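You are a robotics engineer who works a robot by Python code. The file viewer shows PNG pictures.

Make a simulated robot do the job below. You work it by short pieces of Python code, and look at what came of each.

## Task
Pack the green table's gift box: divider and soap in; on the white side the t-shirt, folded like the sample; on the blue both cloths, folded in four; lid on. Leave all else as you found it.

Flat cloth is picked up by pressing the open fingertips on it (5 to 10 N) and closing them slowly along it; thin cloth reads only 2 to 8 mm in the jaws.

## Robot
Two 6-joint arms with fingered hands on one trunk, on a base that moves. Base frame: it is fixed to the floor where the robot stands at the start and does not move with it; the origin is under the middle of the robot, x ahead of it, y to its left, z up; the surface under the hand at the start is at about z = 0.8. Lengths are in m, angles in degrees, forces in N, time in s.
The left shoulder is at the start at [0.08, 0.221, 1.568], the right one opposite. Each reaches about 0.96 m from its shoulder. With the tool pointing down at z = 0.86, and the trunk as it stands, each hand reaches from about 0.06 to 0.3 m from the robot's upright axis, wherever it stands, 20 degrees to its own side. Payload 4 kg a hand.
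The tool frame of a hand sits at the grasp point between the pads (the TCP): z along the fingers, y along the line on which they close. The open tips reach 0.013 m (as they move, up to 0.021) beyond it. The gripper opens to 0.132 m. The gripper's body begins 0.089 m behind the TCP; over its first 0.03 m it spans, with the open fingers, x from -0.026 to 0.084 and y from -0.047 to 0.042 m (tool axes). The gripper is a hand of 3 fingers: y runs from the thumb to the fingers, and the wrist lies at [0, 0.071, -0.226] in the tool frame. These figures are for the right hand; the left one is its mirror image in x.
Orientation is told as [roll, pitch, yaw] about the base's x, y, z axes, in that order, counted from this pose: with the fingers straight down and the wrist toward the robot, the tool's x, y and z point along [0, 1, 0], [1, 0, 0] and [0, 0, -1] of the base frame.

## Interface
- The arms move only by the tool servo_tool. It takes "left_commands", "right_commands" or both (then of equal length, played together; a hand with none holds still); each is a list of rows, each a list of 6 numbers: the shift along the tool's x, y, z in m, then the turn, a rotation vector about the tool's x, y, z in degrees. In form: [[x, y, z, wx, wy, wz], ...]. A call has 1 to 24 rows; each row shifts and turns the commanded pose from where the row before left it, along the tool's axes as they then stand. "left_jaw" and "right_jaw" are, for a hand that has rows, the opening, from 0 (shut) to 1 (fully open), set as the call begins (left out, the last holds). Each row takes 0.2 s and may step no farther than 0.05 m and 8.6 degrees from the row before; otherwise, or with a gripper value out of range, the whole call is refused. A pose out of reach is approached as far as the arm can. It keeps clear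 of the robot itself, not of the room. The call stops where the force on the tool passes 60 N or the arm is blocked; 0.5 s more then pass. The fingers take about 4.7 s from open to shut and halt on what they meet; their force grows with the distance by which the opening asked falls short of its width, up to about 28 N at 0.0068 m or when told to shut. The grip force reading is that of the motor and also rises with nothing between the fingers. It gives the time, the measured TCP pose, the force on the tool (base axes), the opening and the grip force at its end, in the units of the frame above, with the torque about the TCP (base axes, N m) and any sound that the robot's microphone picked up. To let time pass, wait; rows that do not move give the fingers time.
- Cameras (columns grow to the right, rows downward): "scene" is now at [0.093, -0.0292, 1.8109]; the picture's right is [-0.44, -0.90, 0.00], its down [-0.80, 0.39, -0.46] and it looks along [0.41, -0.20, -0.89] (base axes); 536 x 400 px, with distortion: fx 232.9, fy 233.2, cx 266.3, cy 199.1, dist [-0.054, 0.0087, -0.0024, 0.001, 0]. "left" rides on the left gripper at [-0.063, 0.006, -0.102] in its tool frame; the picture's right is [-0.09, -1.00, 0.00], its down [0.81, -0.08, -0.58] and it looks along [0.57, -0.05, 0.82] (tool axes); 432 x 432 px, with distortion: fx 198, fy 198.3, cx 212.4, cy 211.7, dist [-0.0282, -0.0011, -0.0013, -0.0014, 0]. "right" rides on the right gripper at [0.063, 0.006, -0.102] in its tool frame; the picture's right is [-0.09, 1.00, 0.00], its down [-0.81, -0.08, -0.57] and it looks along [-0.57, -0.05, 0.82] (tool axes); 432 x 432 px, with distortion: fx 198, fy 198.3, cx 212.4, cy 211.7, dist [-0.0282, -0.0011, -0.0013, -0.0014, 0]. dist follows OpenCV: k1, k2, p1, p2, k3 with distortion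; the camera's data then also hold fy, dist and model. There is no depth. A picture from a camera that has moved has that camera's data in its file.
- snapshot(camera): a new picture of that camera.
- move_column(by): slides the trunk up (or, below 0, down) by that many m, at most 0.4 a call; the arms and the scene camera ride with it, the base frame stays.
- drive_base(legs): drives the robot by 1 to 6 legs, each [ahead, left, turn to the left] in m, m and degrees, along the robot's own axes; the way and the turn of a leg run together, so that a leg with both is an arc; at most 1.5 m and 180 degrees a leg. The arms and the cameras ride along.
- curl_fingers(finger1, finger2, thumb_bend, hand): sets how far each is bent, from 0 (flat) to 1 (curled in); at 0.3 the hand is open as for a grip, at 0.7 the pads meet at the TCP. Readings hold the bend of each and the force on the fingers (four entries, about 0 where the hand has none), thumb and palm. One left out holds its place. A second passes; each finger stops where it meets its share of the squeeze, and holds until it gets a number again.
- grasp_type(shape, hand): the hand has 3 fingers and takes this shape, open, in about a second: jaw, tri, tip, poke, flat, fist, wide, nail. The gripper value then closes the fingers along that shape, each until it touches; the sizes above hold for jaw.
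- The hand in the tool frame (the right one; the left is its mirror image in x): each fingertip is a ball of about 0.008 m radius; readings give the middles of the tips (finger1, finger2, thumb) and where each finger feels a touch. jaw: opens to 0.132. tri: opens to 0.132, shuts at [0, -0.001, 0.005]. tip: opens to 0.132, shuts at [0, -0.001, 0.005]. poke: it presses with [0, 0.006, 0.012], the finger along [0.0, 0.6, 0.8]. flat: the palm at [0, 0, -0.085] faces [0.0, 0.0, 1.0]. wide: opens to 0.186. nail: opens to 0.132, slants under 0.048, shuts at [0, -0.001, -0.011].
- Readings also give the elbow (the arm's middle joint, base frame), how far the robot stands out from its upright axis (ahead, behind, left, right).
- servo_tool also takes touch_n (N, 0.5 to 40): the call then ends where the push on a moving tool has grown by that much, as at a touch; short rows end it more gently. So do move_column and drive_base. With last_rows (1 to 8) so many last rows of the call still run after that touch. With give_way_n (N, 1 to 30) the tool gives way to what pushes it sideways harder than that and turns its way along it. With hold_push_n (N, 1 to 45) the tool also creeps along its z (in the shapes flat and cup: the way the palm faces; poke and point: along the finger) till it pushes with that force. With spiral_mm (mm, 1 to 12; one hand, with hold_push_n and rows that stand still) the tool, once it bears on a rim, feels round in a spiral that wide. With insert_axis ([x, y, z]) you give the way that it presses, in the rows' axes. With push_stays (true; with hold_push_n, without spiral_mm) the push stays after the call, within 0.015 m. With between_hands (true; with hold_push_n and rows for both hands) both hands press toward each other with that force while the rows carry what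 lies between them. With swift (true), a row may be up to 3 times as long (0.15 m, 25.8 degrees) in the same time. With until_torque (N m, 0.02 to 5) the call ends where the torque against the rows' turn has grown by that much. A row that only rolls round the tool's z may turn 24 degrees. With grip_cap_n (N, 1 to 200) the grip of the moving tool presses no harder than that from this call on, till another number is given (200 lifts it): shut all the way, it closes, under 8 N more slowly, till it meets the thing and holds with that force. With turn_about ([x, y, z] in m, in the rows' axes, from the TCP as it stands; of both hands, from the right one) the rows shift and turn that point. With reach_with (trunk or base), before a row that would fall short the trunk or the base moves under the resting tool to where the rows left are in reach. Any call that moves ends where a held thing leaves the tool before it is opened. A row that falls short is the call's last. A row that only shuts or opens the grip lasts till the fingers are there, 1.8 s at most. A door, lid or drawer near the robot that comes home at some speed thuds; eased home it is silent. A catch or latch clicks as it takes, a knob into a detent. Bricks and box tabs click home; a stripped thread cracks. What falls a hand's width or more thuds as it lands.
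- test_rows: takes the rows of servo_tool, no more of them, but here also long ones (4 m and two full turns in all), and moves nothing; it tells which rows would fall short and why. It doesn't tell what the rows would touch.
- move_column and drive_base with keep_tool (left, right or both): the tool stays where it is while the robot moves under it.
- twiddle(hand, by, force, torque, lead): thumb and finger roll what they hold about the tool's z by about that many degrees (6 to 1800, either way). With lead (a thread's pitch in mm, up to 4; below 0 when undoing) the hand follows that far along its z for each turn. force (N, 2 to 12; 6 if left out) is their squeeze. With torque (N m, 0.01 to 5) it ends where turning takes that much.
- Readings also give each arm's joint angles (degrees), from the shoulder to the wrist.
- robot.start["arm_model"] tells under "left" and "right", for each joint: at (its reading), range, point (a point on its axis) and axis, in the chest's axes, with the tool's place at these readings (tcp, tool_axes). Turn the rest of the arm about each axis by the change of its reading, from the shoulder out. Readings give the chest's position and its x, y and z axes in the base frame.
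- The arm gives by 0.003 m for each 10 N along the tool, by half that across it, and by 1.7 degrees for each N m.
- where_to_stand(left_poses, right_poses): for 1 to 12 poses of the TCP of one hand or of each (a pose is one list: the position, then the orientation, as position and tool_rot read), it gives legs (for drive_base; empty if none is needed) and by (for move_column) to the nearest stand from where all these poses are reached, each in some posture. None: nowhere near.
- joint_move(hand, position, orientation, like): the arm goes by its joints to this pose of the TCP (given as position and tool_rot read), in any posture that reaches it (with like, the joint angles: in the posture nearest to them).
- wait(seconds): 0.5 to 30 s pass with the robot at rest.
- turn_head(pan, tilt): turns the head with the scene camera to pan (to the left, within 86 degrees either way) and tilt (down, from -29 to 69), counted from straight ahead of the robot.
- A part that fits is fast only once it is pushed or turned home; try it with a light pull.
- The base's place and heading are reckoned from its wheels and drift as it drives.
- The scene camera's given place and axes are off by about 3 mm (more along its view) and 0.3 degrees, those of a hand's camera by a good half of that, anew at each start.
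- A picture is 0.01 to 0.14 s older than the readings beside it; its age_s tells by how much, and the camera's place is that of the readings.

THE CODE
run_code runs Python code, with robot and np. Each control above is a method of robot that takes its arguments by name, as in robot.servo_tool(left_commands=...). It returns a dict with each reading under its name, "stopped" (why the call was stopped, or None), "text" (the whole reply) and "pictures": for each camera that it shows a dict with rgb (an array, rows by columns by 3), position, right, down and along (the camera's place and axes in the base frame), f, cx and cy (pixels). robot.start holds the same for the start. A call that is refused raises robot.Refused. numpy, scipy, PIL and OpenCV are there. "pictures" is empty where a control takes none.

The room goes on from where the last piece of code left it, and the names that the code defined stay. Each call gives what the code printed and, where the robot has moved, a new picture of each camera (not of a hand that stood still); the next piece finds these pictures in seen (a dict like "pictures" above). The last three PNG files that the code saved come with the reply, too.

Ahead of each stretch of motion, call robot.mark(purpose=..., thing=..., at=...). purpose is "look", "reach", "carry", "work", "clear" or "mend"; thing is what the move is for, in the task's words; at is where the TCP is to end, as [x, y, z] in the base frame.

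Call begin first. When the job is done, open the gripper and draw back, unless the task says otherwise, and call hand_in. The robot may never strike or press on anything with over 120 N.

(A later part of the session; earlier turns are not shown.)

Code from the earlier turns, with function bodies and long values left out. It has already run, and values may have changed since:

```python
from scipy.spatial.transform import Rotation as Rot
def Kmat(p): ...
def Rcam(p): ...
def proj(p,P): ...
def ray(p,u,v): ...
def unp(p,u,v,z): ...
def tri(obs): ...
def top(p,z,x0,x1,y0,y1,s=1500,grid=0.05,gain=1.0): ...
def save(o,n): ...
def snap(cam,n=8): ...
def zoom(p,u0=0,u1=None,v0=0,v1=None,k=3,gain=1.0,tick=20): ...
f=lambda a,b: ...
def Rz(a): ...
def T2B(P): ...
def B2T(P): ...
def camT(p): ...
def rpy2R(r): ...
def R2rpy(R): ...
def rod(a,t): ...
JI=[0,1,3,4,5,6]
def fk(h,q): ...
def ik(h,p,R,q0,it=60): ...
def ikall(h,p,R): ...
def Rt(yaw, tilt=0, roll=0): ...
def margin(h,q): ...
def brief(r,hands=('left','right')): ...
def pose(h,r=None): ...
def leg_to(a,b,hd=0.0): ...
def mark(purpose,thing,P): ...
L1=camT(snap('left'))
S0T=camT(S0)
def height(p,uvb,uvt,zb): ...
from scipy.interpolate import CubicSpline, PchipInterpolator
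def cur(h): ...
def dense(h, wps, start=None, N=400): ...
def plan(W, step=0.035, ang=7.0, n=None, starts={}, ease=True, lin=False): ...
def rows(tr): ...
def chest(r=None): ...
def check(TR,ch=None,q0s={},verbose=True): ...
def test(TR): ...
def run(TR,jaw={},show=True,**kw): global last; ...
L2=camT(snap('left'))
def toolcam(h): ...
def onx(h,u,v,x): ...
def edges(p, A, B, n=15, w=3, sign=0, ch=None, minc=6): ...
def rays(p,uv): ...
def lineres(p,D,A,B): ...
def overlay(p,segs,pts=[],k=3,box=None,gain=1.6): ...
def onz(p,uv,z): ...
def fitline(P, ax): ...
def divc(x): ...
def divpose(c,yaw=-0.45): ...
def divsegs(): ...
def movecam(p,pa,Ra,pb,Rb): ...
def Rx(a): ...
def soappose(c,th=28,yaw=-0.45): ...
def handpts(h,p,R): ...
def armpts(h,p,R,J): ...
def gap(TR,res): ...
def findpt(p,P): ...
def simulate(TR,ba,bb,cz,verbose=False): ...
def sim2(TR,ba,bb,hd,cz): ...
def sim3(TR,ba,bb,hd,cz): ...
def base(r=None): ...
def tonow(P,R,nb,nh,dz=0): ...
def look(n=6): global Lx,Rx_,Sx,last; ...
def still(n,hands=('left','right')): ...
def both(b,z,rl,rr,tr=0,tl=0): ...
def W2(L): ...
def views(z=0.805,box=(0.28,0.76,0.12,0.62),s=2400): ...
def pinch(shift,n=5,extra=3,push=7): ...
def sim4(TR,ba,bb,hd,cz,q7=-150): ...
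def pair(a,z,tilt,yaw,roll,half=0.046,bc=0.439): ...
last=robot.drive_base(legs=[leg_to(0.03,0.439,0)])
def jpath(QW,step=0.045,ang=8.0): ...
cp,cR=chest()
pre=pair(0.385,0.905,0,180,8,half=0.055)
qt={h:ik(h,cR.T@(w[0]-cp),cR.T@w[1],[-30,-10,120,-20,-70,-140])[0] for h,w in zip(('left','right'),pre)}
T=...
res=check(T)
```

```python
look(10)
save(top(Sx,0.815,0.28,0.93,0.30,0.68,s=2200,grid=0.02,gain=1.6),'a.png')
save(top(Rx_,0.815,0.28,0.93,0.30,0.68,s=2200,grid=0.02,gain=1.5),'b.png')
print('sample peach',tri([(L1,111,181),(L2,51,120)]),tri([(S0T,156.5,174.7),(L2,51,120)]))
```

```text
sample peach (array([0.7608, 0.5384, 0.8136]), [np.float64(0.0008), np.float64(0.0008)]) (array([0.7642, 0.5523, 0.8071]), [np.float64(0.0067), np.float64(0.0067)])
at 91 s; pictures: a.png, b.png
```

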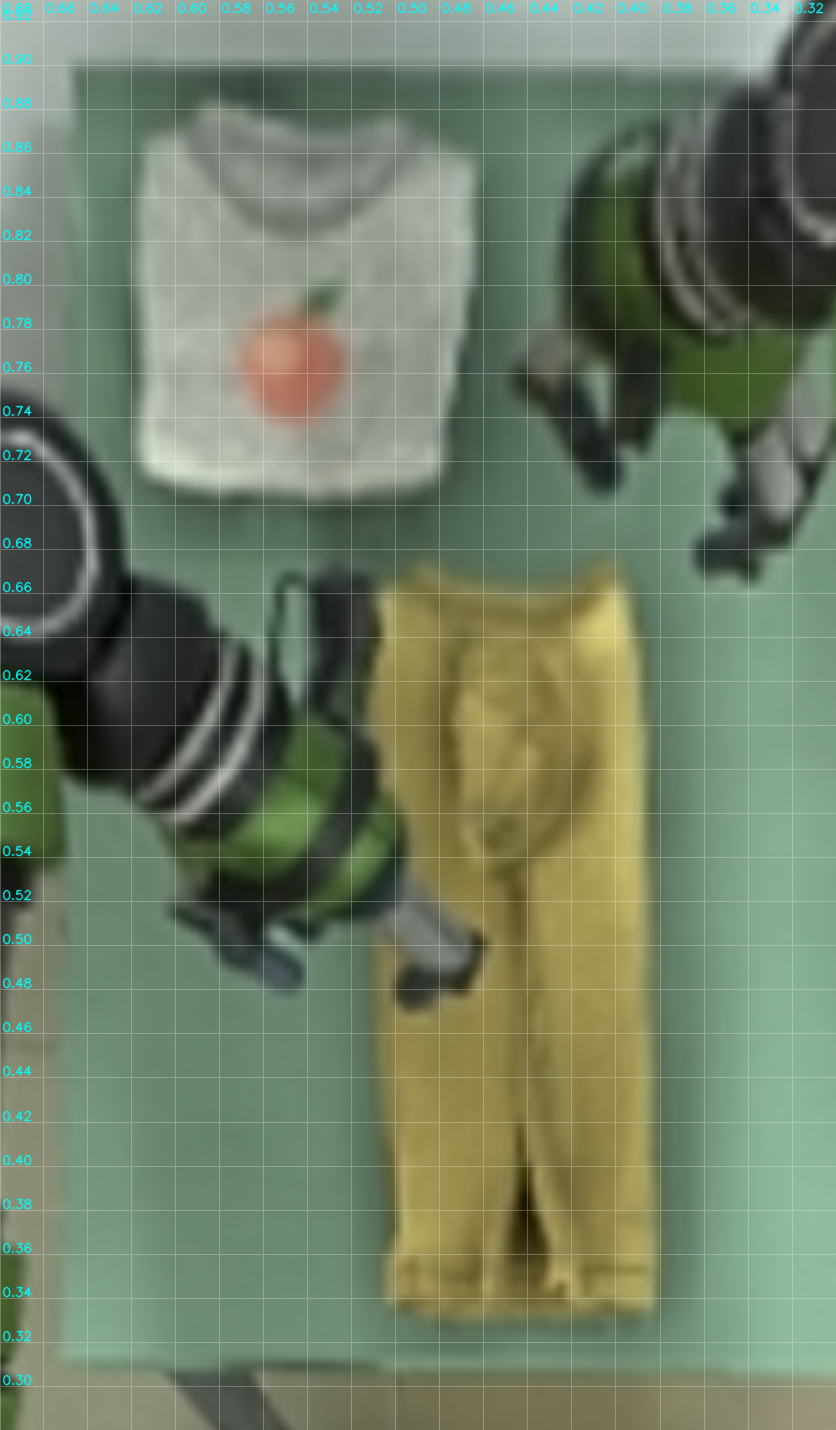

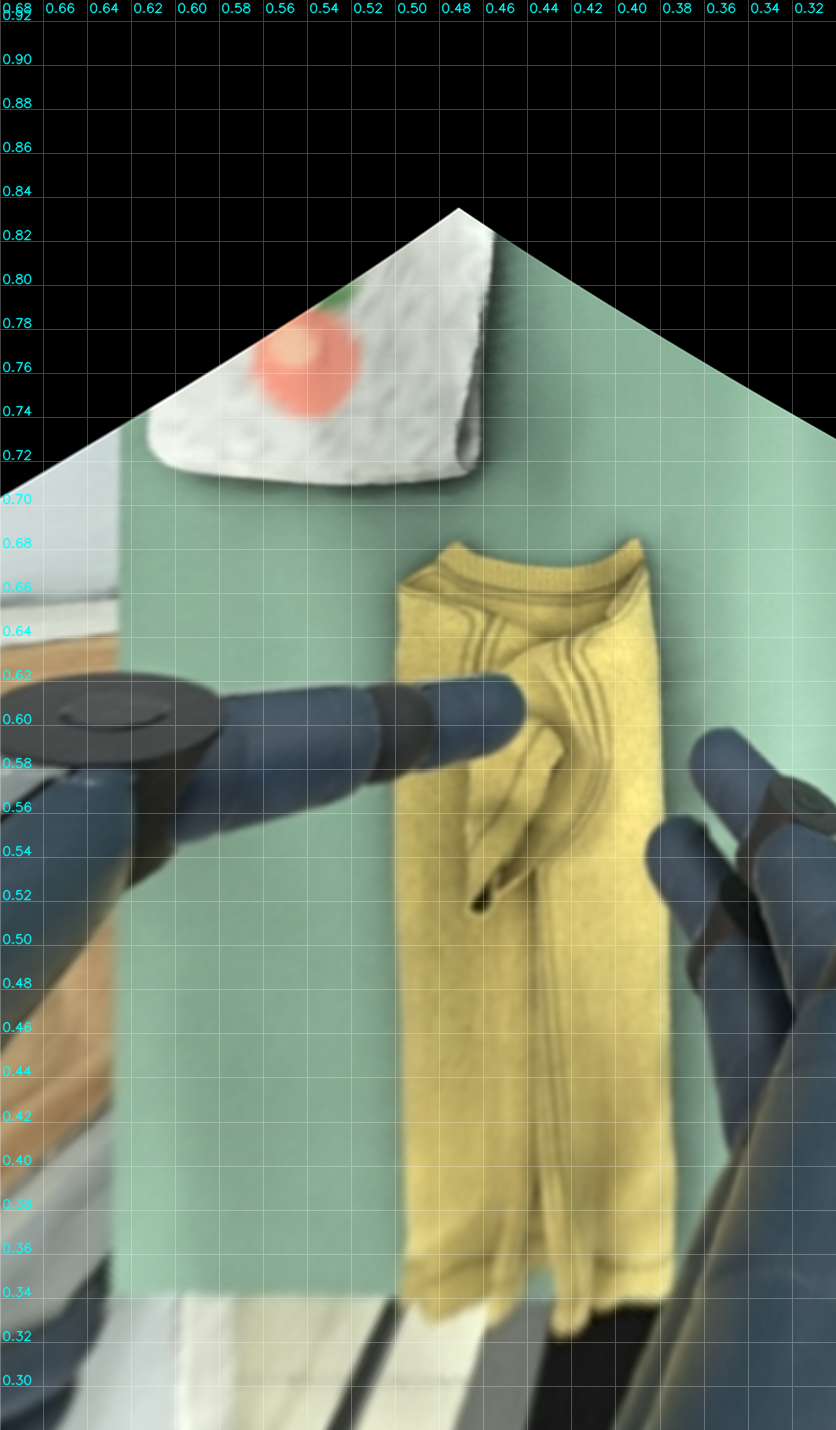

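```python
save(zoom(Rx_,100,280,100,280,k=7,gain=1.7,tick=10),'a.png')
save(zoom(Lx,140,330,0,230,k=6,gain=1.9,tick=10),'b.png')
print(Rx_['position'],Lx['position'])
```

```text
[0.6759 0.3484 1.0421] [0.5123 0.4974 1.0219]
at 91 s; pictures: a.png, b.png
```

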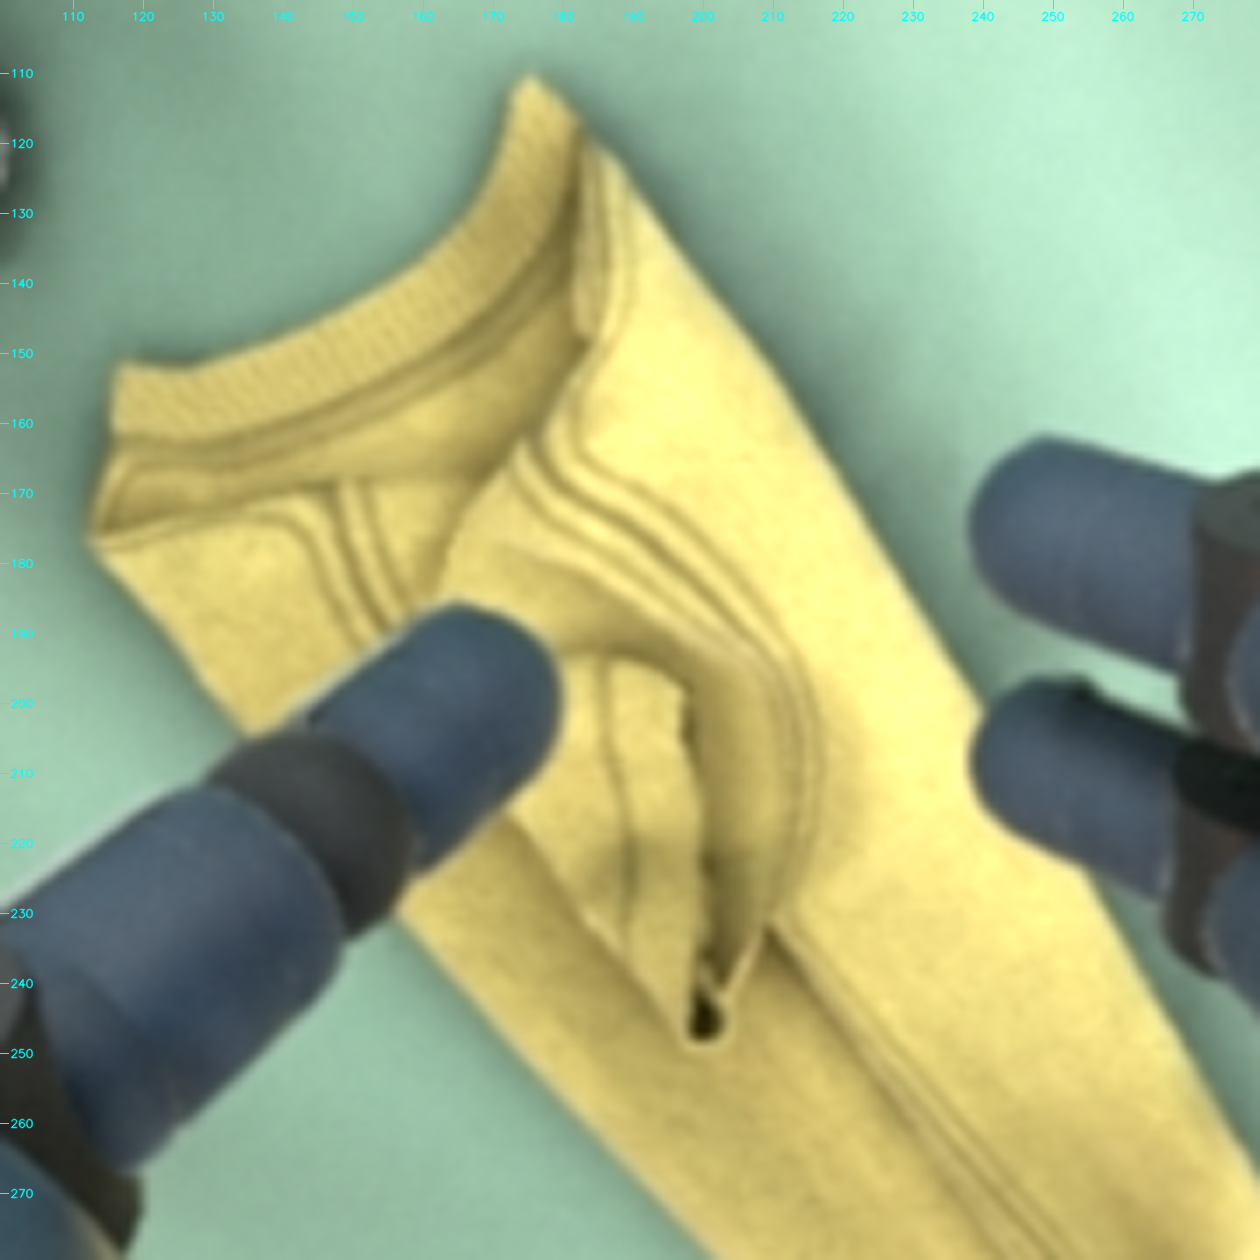

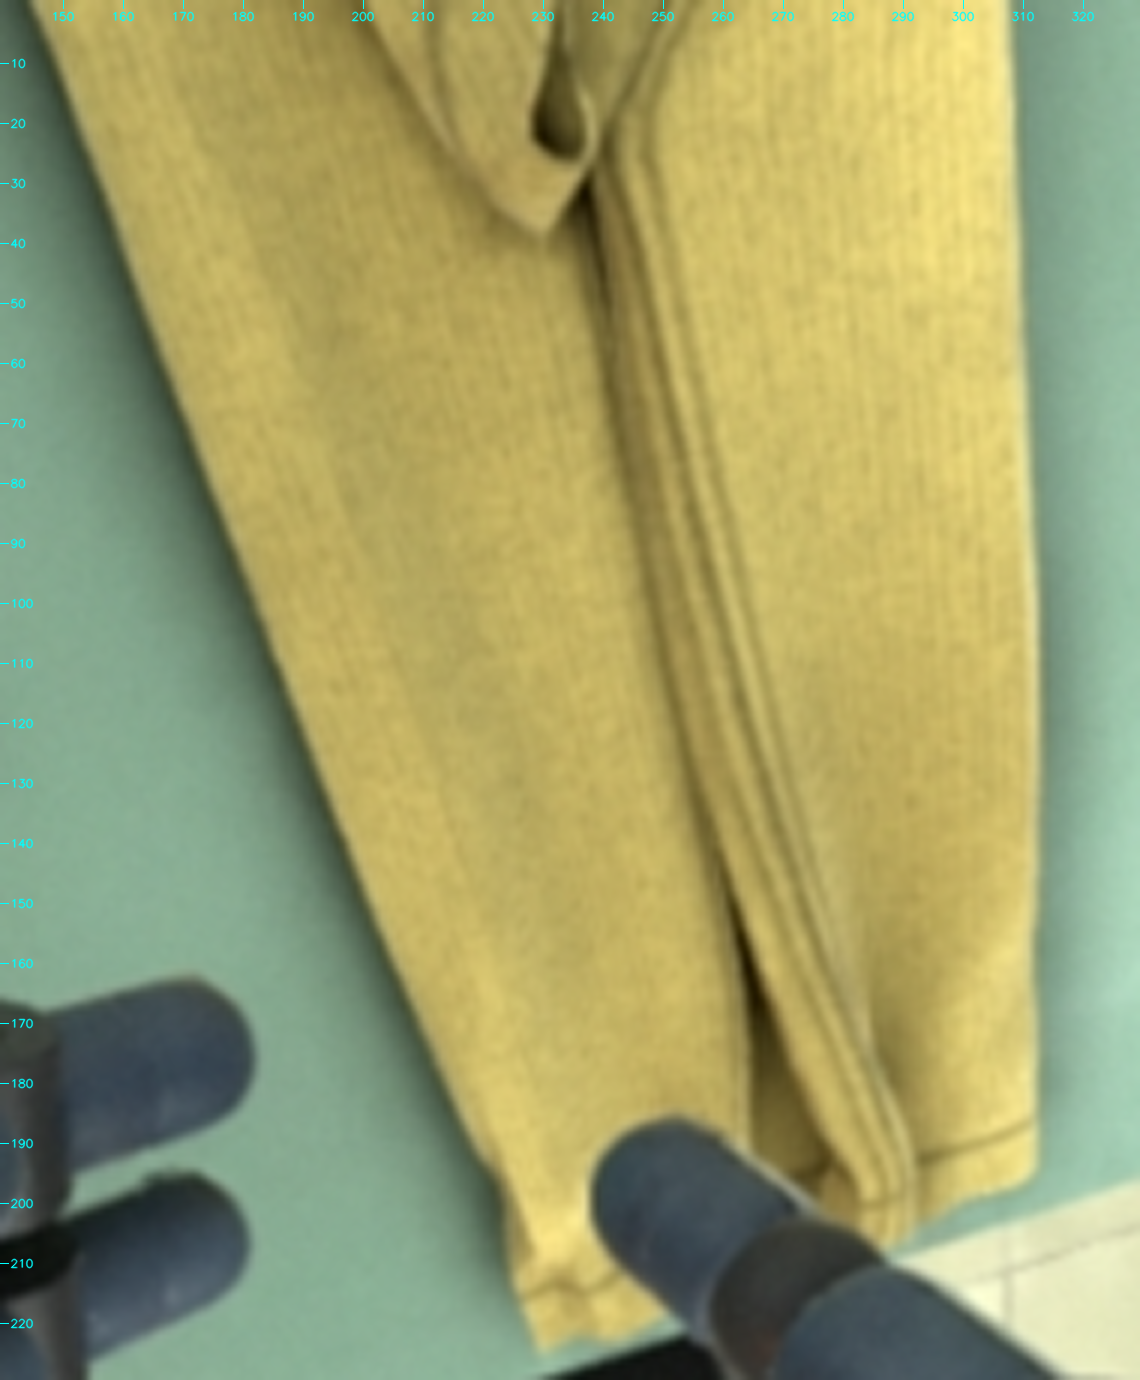

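```python
print('cuff corner',tri([(Rx_,200.5,248.5),(Lx,233,26)]))
print('armpit',tri([(Rx_,210,231.5),(Lx,241,21)]))
print('hem curl',unp(Lx,286,206,0.82))
for z in (0.812,0.818,0.824): print(z,'tip',unp(Rx_,197.5,198,z),'edge mid',unp(Rx_,200,222,z),'fold',unp(Rx_,172,216,z))
save(zoom(Rx_,200,330,220,330,k=8,gain=1.7,tick=10),'a.png')
```

```text
cuff corner (array([0.5312, 0.4499, 0.8401]), [np.float64(0.0017), np.float64(0.0017)])
armpit (array([0.5342, 0.4353, 0.8148]), [np.float64(0.0007), np.float64(0.0007)])
hem curl [0.3416 0.4179 0.82  ]
0.812 tip [0.5872 0.4241 0.812 ] edge mid [0.5539 0.4408 0.812 ] fold [0.5811 0.4691 0.812 ]
0.818 tip [0.5895 0.4222 0.818 ] edge mid [0.5571 0.4384 0.818 ] fold [0.5835 0.4659 0.818 ]
0.824 tip [0.5918 0.4202 0.824 ] edge mid [0.5603 0.436  0.824 ] fold [0.586  0.4628 0.824 ]
at 91 s; pictures: a.png
```

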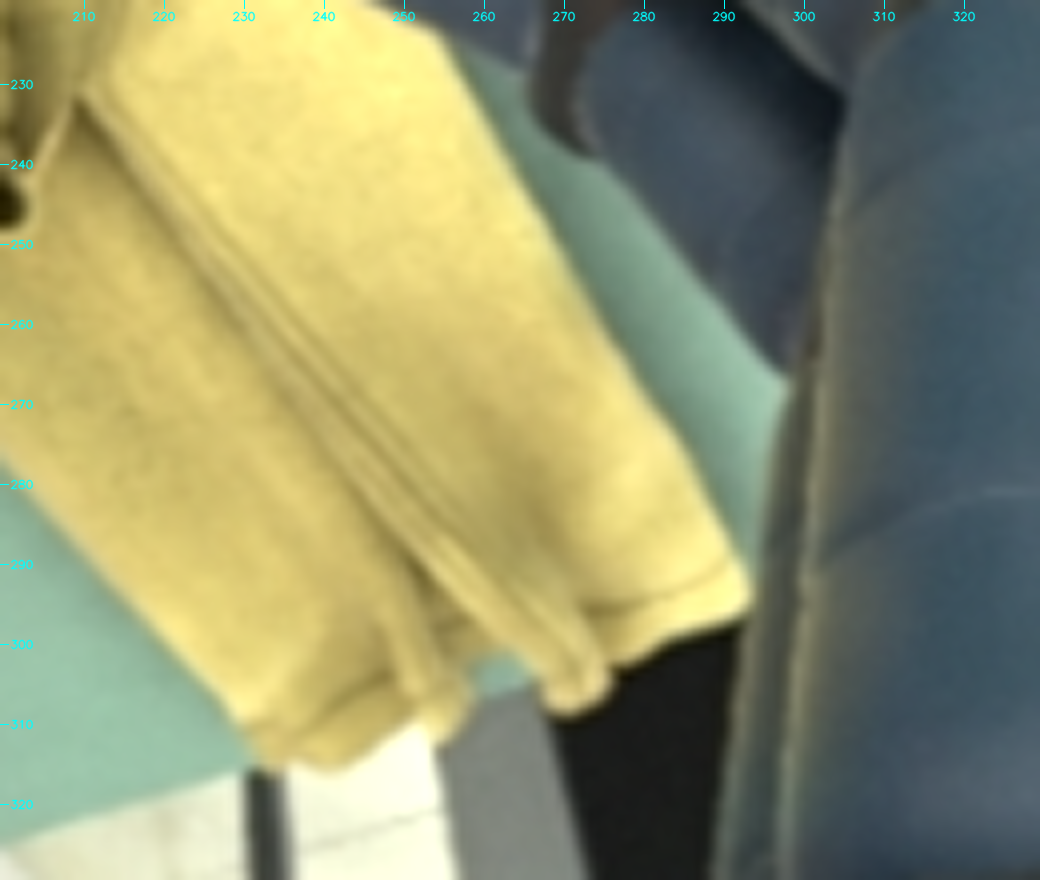

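```python
Rg=Rt(-100,0,0)
T=plan({'left':[([0.44,0.57,0.93],Rt(65,8,-8)),([0.45,0.63,0.94],Rt(55,18,-6)),([0.455,0.64,0.945],Rt(52,20,-6))],
        'right':[([0.605,0.41,0.905],Rt(-108,2,0)),([0.578,0.444,0.862],Rg),([0.576,0.446,0.831],Rg)]},step=0.025)
res=check(T);print(gap(T,res));test(T)
mark('mend','t-shirt',[0.576,0.446,0.831])
run(T,jaw={'right':0.36})
look(4);save(zoom(Rx_,60,380,60,330,k=4,gain=1.7),'b.png');save(zoom(Lx,k=2,gain=1.7),'c.png')
```

```text
left n 8 min margin 0 max dq 8 max err 0.0381 qend [  10.   -8.  121.   40. -115.   53.] wrist [0.421 0.72  1.166] elbow [0.095 0.665 1.071]
right n 8 min margin 36 max dq 4 max err 0.0000 qend [-18.  15.  74.  37. -72. 112.] wrist [0.564 0.376 1.057] elbow [0.239 0.269 1.096]
[0.088 0.094 0.107 0.119 0.128 0.135 0.145 0.15  0.151]
left hand would fall short: row 5, 6, 7 (row 5: joint 5 at its end (1 is at the shoulder); short by 0.018 m and 4.0 degrees; the last pose is in reach with the trunk moved by 0.05 m; with reach_with the robot looks for a place from which the rows are in reach)
left fingertips at the last pose, as now bent (base frame): [[0.707, 0.395, 0.948], [0.697, 0.415, 0.941], [0.656, 0.381, 0.938]]
right fingertips at the last pose, as now bent (base frame): [[0.704, 0.14, 0.825], [0.684, 0.153, 0.826], [0.724, 0.19, 0.827]]
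t 92.3 stopped None base [0.0313 0.4459] -0.2 chest z 1.4474
  left [0.4418 0.5903 0.9328] [-13.5   0.6  61.4] F [ 0.5 -0.6 -0.6] Tq [ 0.07  0.02 -0.03] open 0.0374 grip 0.2 ff [0.1, 0.0, 0.1, 0.0, 0.0, 0.0] q [2.6, -8.6, 0.0, 118.6, 45.8, -115.0, 72.4]
  right [0.5868 0.4318 0.8833] [   1.     0.2 -103.6] F [ 0.4 -0.6 -0.2] Tq [0.11 0.07 0.  ] open 0.0472 grip 0.1 ff [0.0, 0.0, 0.0, 0.0, 0.0, 0.0] q [-17.2, 14.3, 0.0, 84.7, 34.2, -77.4, 119.2]
   + left hand out of reach, approached as far as the arm can row 5 (row 5: joint 5 at its end (1 is at the shoulder); short by 0.018 m and 4.0 degrees)
   + left joints allow a turn about the tool's z of [0.0, -100.0]
   + right joints allow a turn about the tool's z of [40.0, -70.0]
at 92 s; pictures: scene, right, left, b.png, c.png
```

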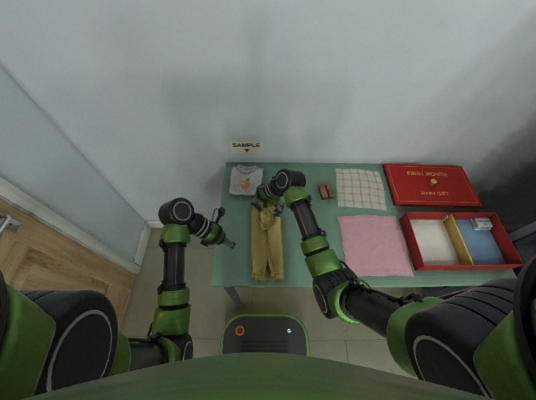

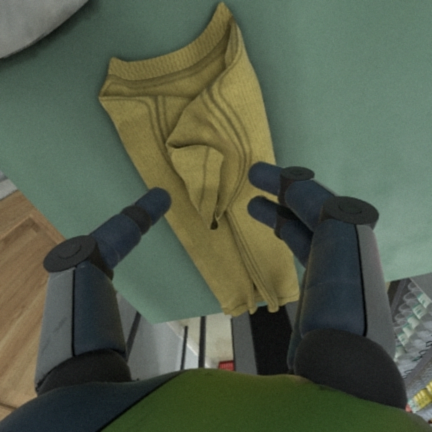

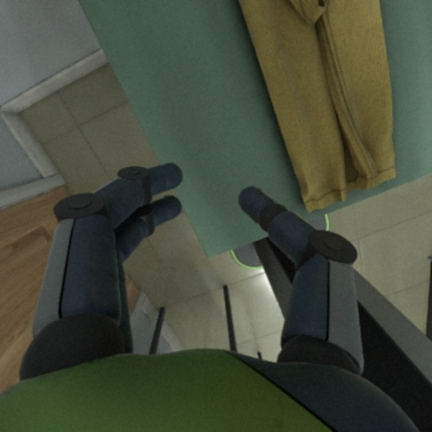

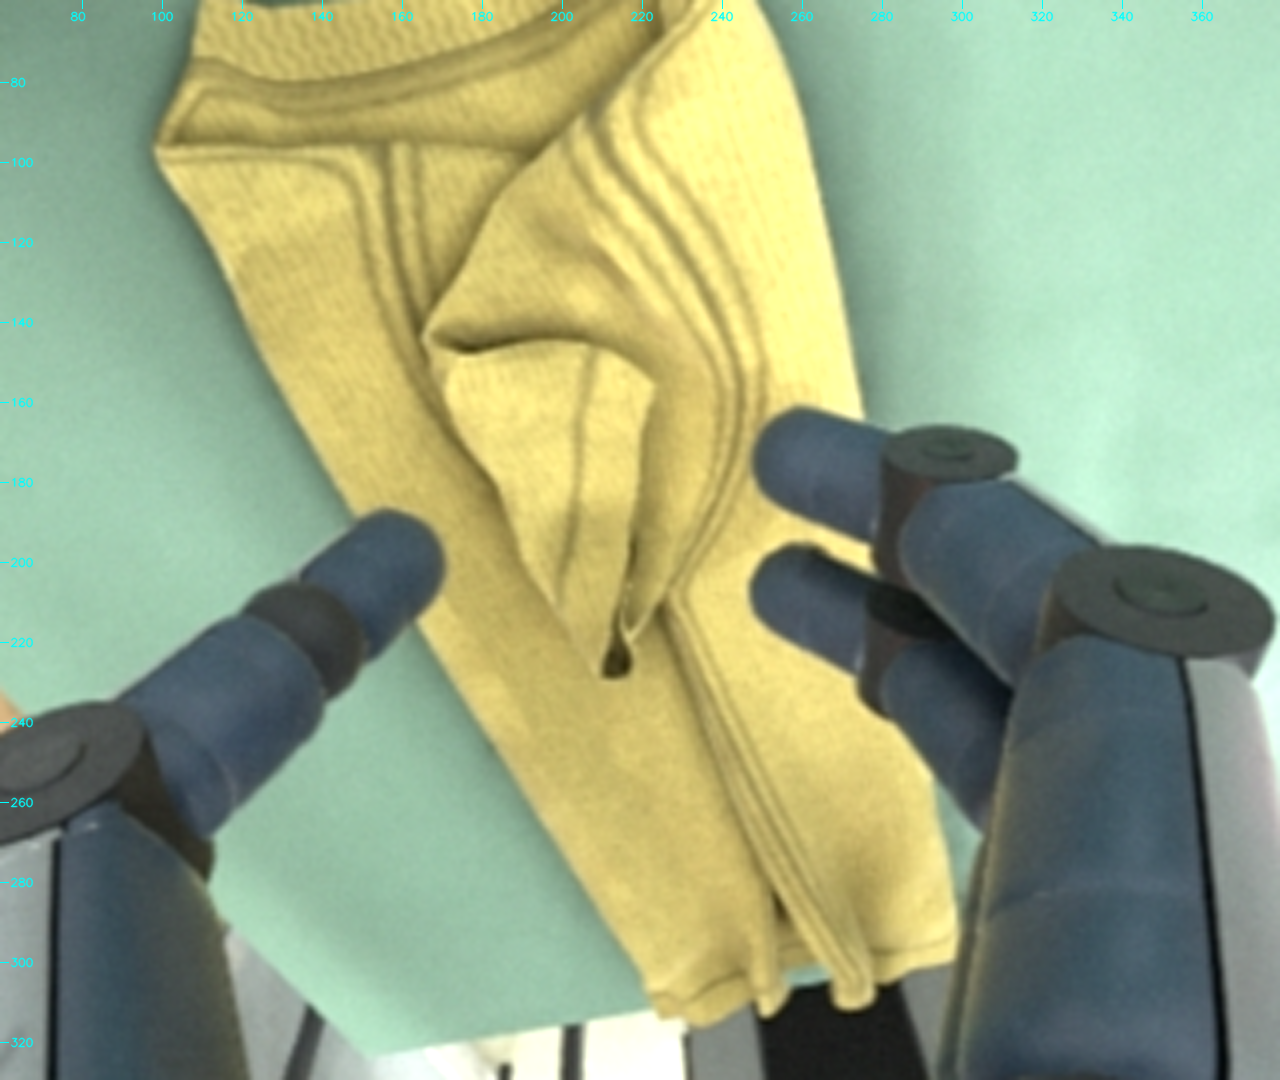

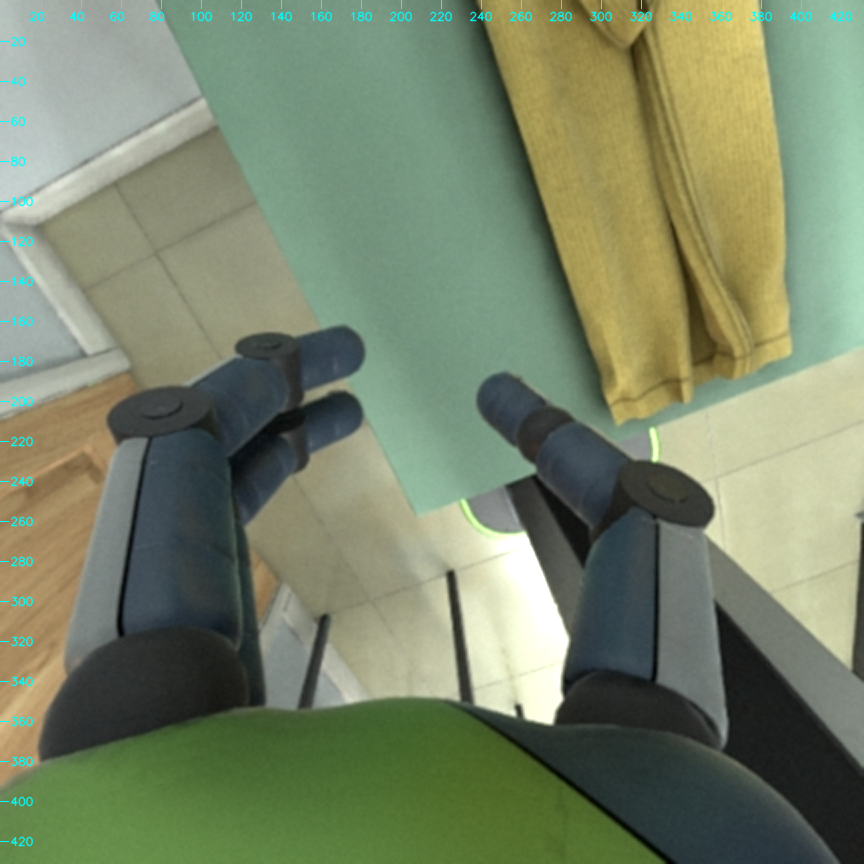

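```python
Rprev=movecam(Rx_,*cur('right'),np.array([0.629,0.3765,0.9346]),rpy2R([4.8,0.1,-114.4]))
for nm,a,b in [('tip',(197.5,198),(222.8,155.5)),('corner',(200.5,248.5),(213.5,229)),('armpit',(210,231.5),(226,211.5)),('seam top',(186,193.7),(208,145.5)),('shoulderL',(112,177),(98,97.5)),('sleeve seam',(175.5,160),(207.5,87))]:
    print(nm,tri([(Rprev,*a),(Rx_,*b)]))
for z in (0.815,0.825): print(z,unp(Rx_,165.5,143,z),unp(Rx_,171,155,z),unp(Rx_,184,185,z),unp(Rx_,219,185,z))
def go(T,jaw={},mingap=0.015,**kw):
    res=check(T,verbose=False)
    if len(T)==2:
        g=gap(T,res).min(); assert g>mingap,('gap',g)
    n=len(next(iter(T.values())))-1
    TT=T if n<=24 else {h:T[h][:-1][::2]+[T[h][-1]] for h in T}
    r=robot.test_rows(**{h+'_commands':rows(tr) for h,tr in TT.items()})
    assert 'fall short' not in r['text'],r['text']
    return run(T,jaw,**kw)
```

```text
tip (array([0.5898, 0.4217, 0.8188]), [np.float64(0.0001), np.float64(0.0001)])
corner (array([0.5359, 0.4485, 0.8449]), [np.float64(0.0002), np.float64(0.0002)])
armpit (array([0.5333, 0.4359, 0.8156]), [np.float64(0.0019), np.float64(0.0019)])
seam top (array([0.602 , 0.4309, 0.8192]), [np.float64(0.0001), np.float64(0.0001)])
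shoulderL (array([0.6635, 0.5012, 0.8107]), [np.float64(0.0005), np.float64(0.0005)])
sleeve seam (array([0.6424, 0.4175, 0.8197]), [np.float64(0.0009), np.float64(0.0009)])
0.815 [0.6146 0.4649 0.815 ] [0.6036 0.465  0.815 ] [0.573  0.4658 0.815 ] [0.5622 0.434  0.815 ]
0.825 [0.6164 0.4618 0.825 ] [0.606  0.4619 0.825 ] [0.5772 0.4627 0.825 ] [0.567  0.4326 0.825 ]
at 92 s; pictures: none, as the robot has not moved
```

```python
T=plan({'right':[([0.571,0.445,0.85],Rg),([0.569,0.446,0.827],Rg)]},step=0.022)
go(T,show=False)
run(still(8,['right']),jaw={'right':0})
look(3);save(zoom(Rx_,60,380,60,330,k=3,gain=1.7),'a.png')
T=plan({'right':[([0.57,0.44,0.848],Rg),([0.573,0.41,0.875],Rt(-100,0,4))]},step=0.02)
go(T)
look(3);save(zoom(Rx_,k=3,gain=1.7),'b.png');save(zoom(Sx,220,320,180,300,k=8,gain=1.6),'c.png')
```

```text
t 97.6 stopped None base [0.0313 0.4459] -0.2 chest z 1.4474
  right [0.5689 0.4461 0.8274] [  -0.2   -0.1 -100.1] F [-0.6 -0.5 -0.2] Tq [ 0.09 -0.08  0.  ] open 0.0 grip 28.2 ff [0.0, 0.1, 0.0, 0.0, 0.0, 0.0] q [-19.1, 13.9, 0.0, 76.0, 36.3, -71.9, 113.0]
   + left_mean force [0.35, -0.68, -0.66]
   + right_mean force [-0.53, -0.06, -0.56]
   + right joints allow a turn about the tool's z of [40.0, -100.0]
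t 99.9 stopped None base [0.0313 0.4459] -0.2 chest z 1.4474
  right [0.5732 0.4101 0.8747] [  -0.5    4.  -100. ] F [-0.7 -0.9 -0.6] Tq [ 0.14 -0.08 -0.02] open 0.0 grip 28.5 ff [0.0, 0.1, 0.0, 0.0, 0.1, 0.0] q [-12.8, 11.8, 0.0, 85.9, 40.7, -80.5, 112.1]
   + right joints allow a turn about the tool's z of [50.0, -60.0]
at 100 s; pictures: scene, right, a.png, b.png, c.png
```

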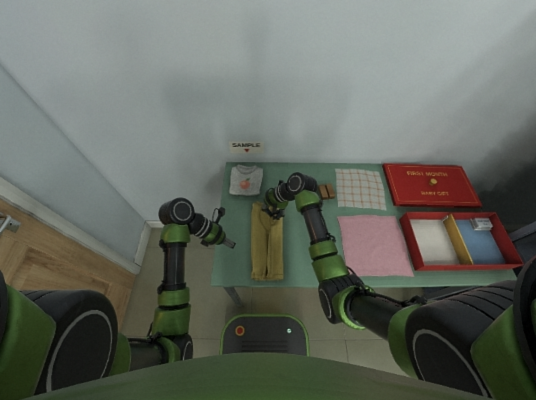

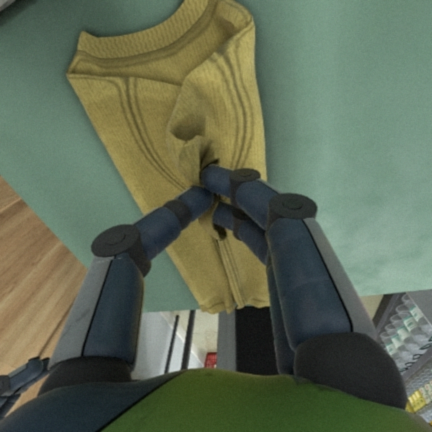

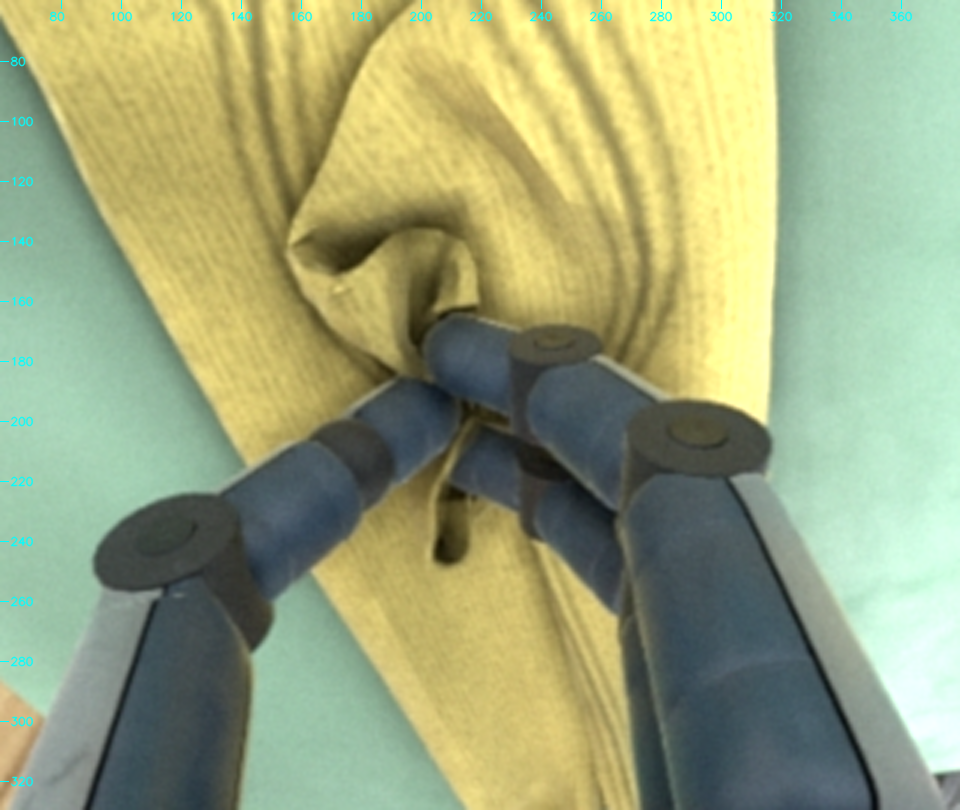

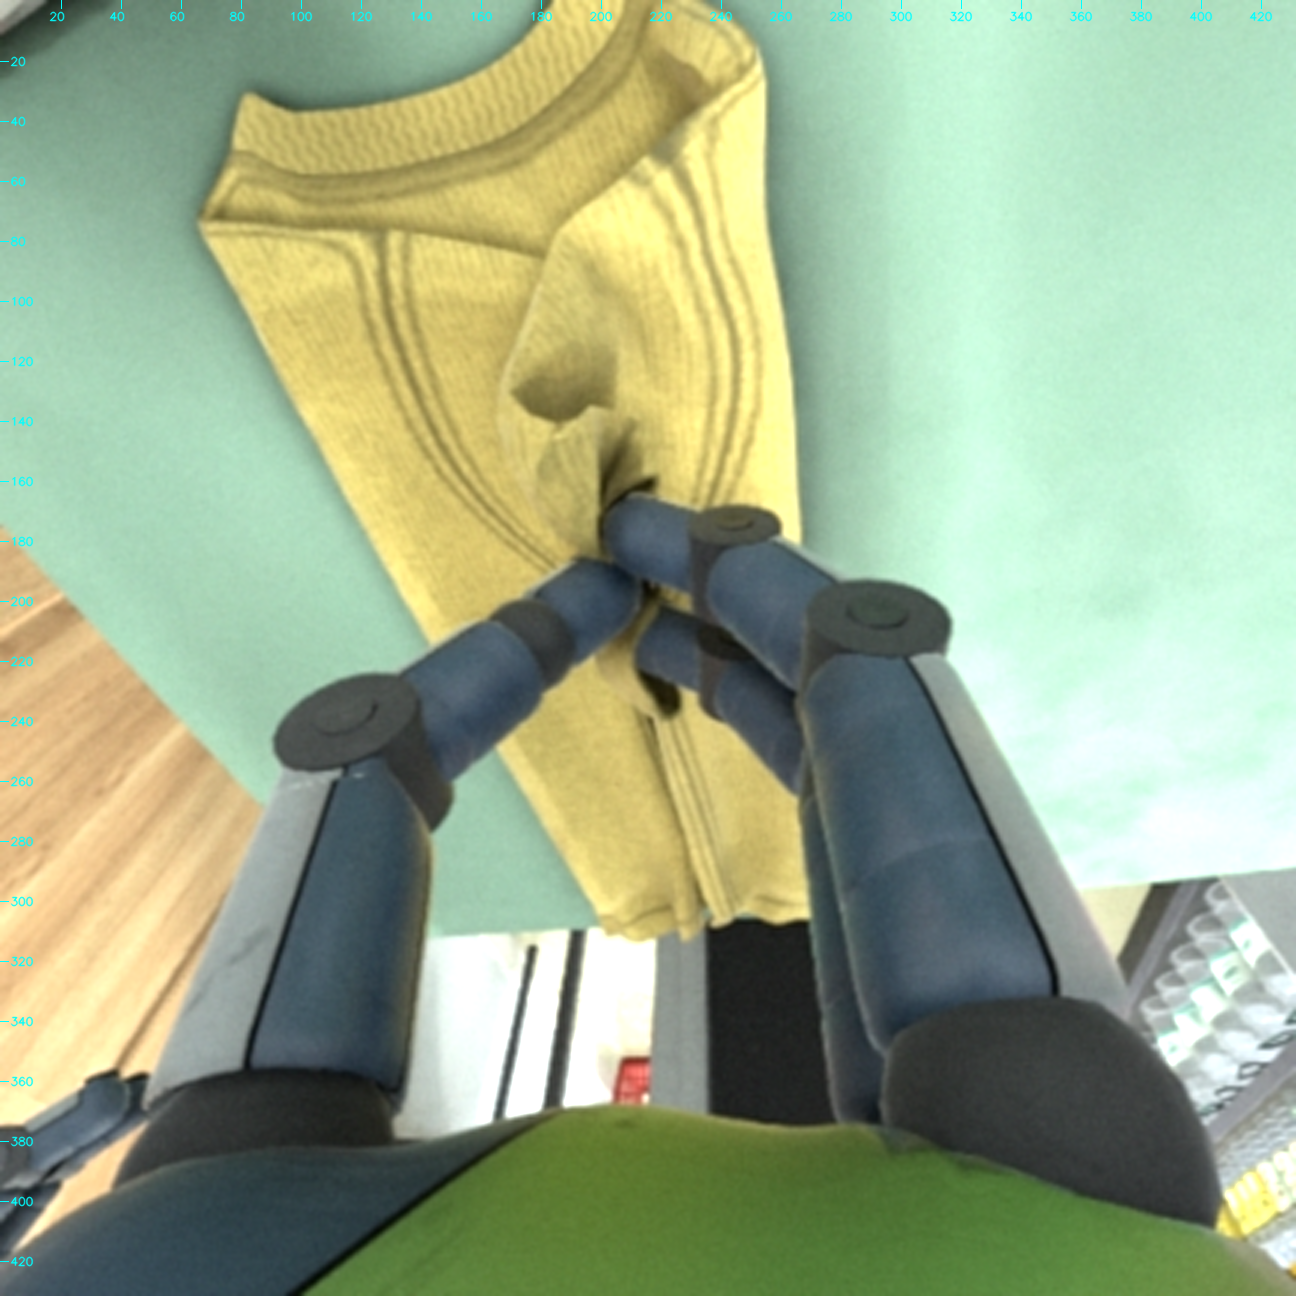

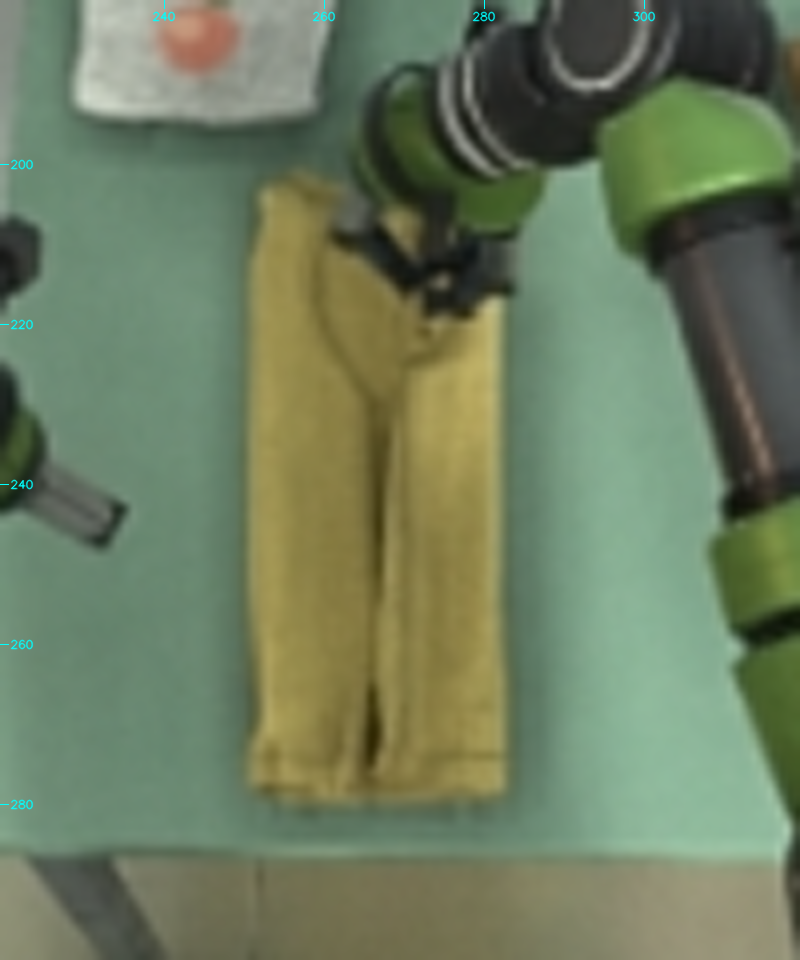

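```python
T=plan({'right':[([0.573,0.37,0.882],Rt(-100,0,4)),([0.573,0.335,0.872],Rt(-100,0,2)),([0.573,0.333,0.853],Rt(-100,0,-3)),([0.573,0.37,0.848],Rt(-100,0,-10)),([0.572,0.405,0.842],Rt(-100,0,-15))]},step=0.018)
go(T)
look(4)
save(top(Sx,0.812,0.28,0.76,0.26,0.60,s=2400,grid=0.02,gain=1.6),'a.png');save(top(Rx_,0.812,0.28,0.76,0.26,0.60,s=2400,grid=0.02,gain=1.6),'b.png');save(top(Lx,0.812,0.28,0.76,0.26,0.60,s=2400,grid=0.02,gain=1.6),'c.png')
```

```text
t 106.3 stopped None base [0.0313 0.4459] -0.2 chest z 1.4474
  right [0.5726 0.4051 0.8424] [   2.8  -14.8 -100.5] F [-0.1 -0.6 -1.1] Tq [ 0.09 -0.    0.  ] open 0.0 grip 27.7 ff [0.1, 0.0, 0.0, 0.0, 0.0, 0.1] q [-21.2, 15.1, 0.0, 78.6, 20.5, -78.6, 118.8]
   + right joints allow a turn about the tool's z of [40.0, -70.0]
at 107 s; pictures: scene, right, a.png, b.png, c.png
```

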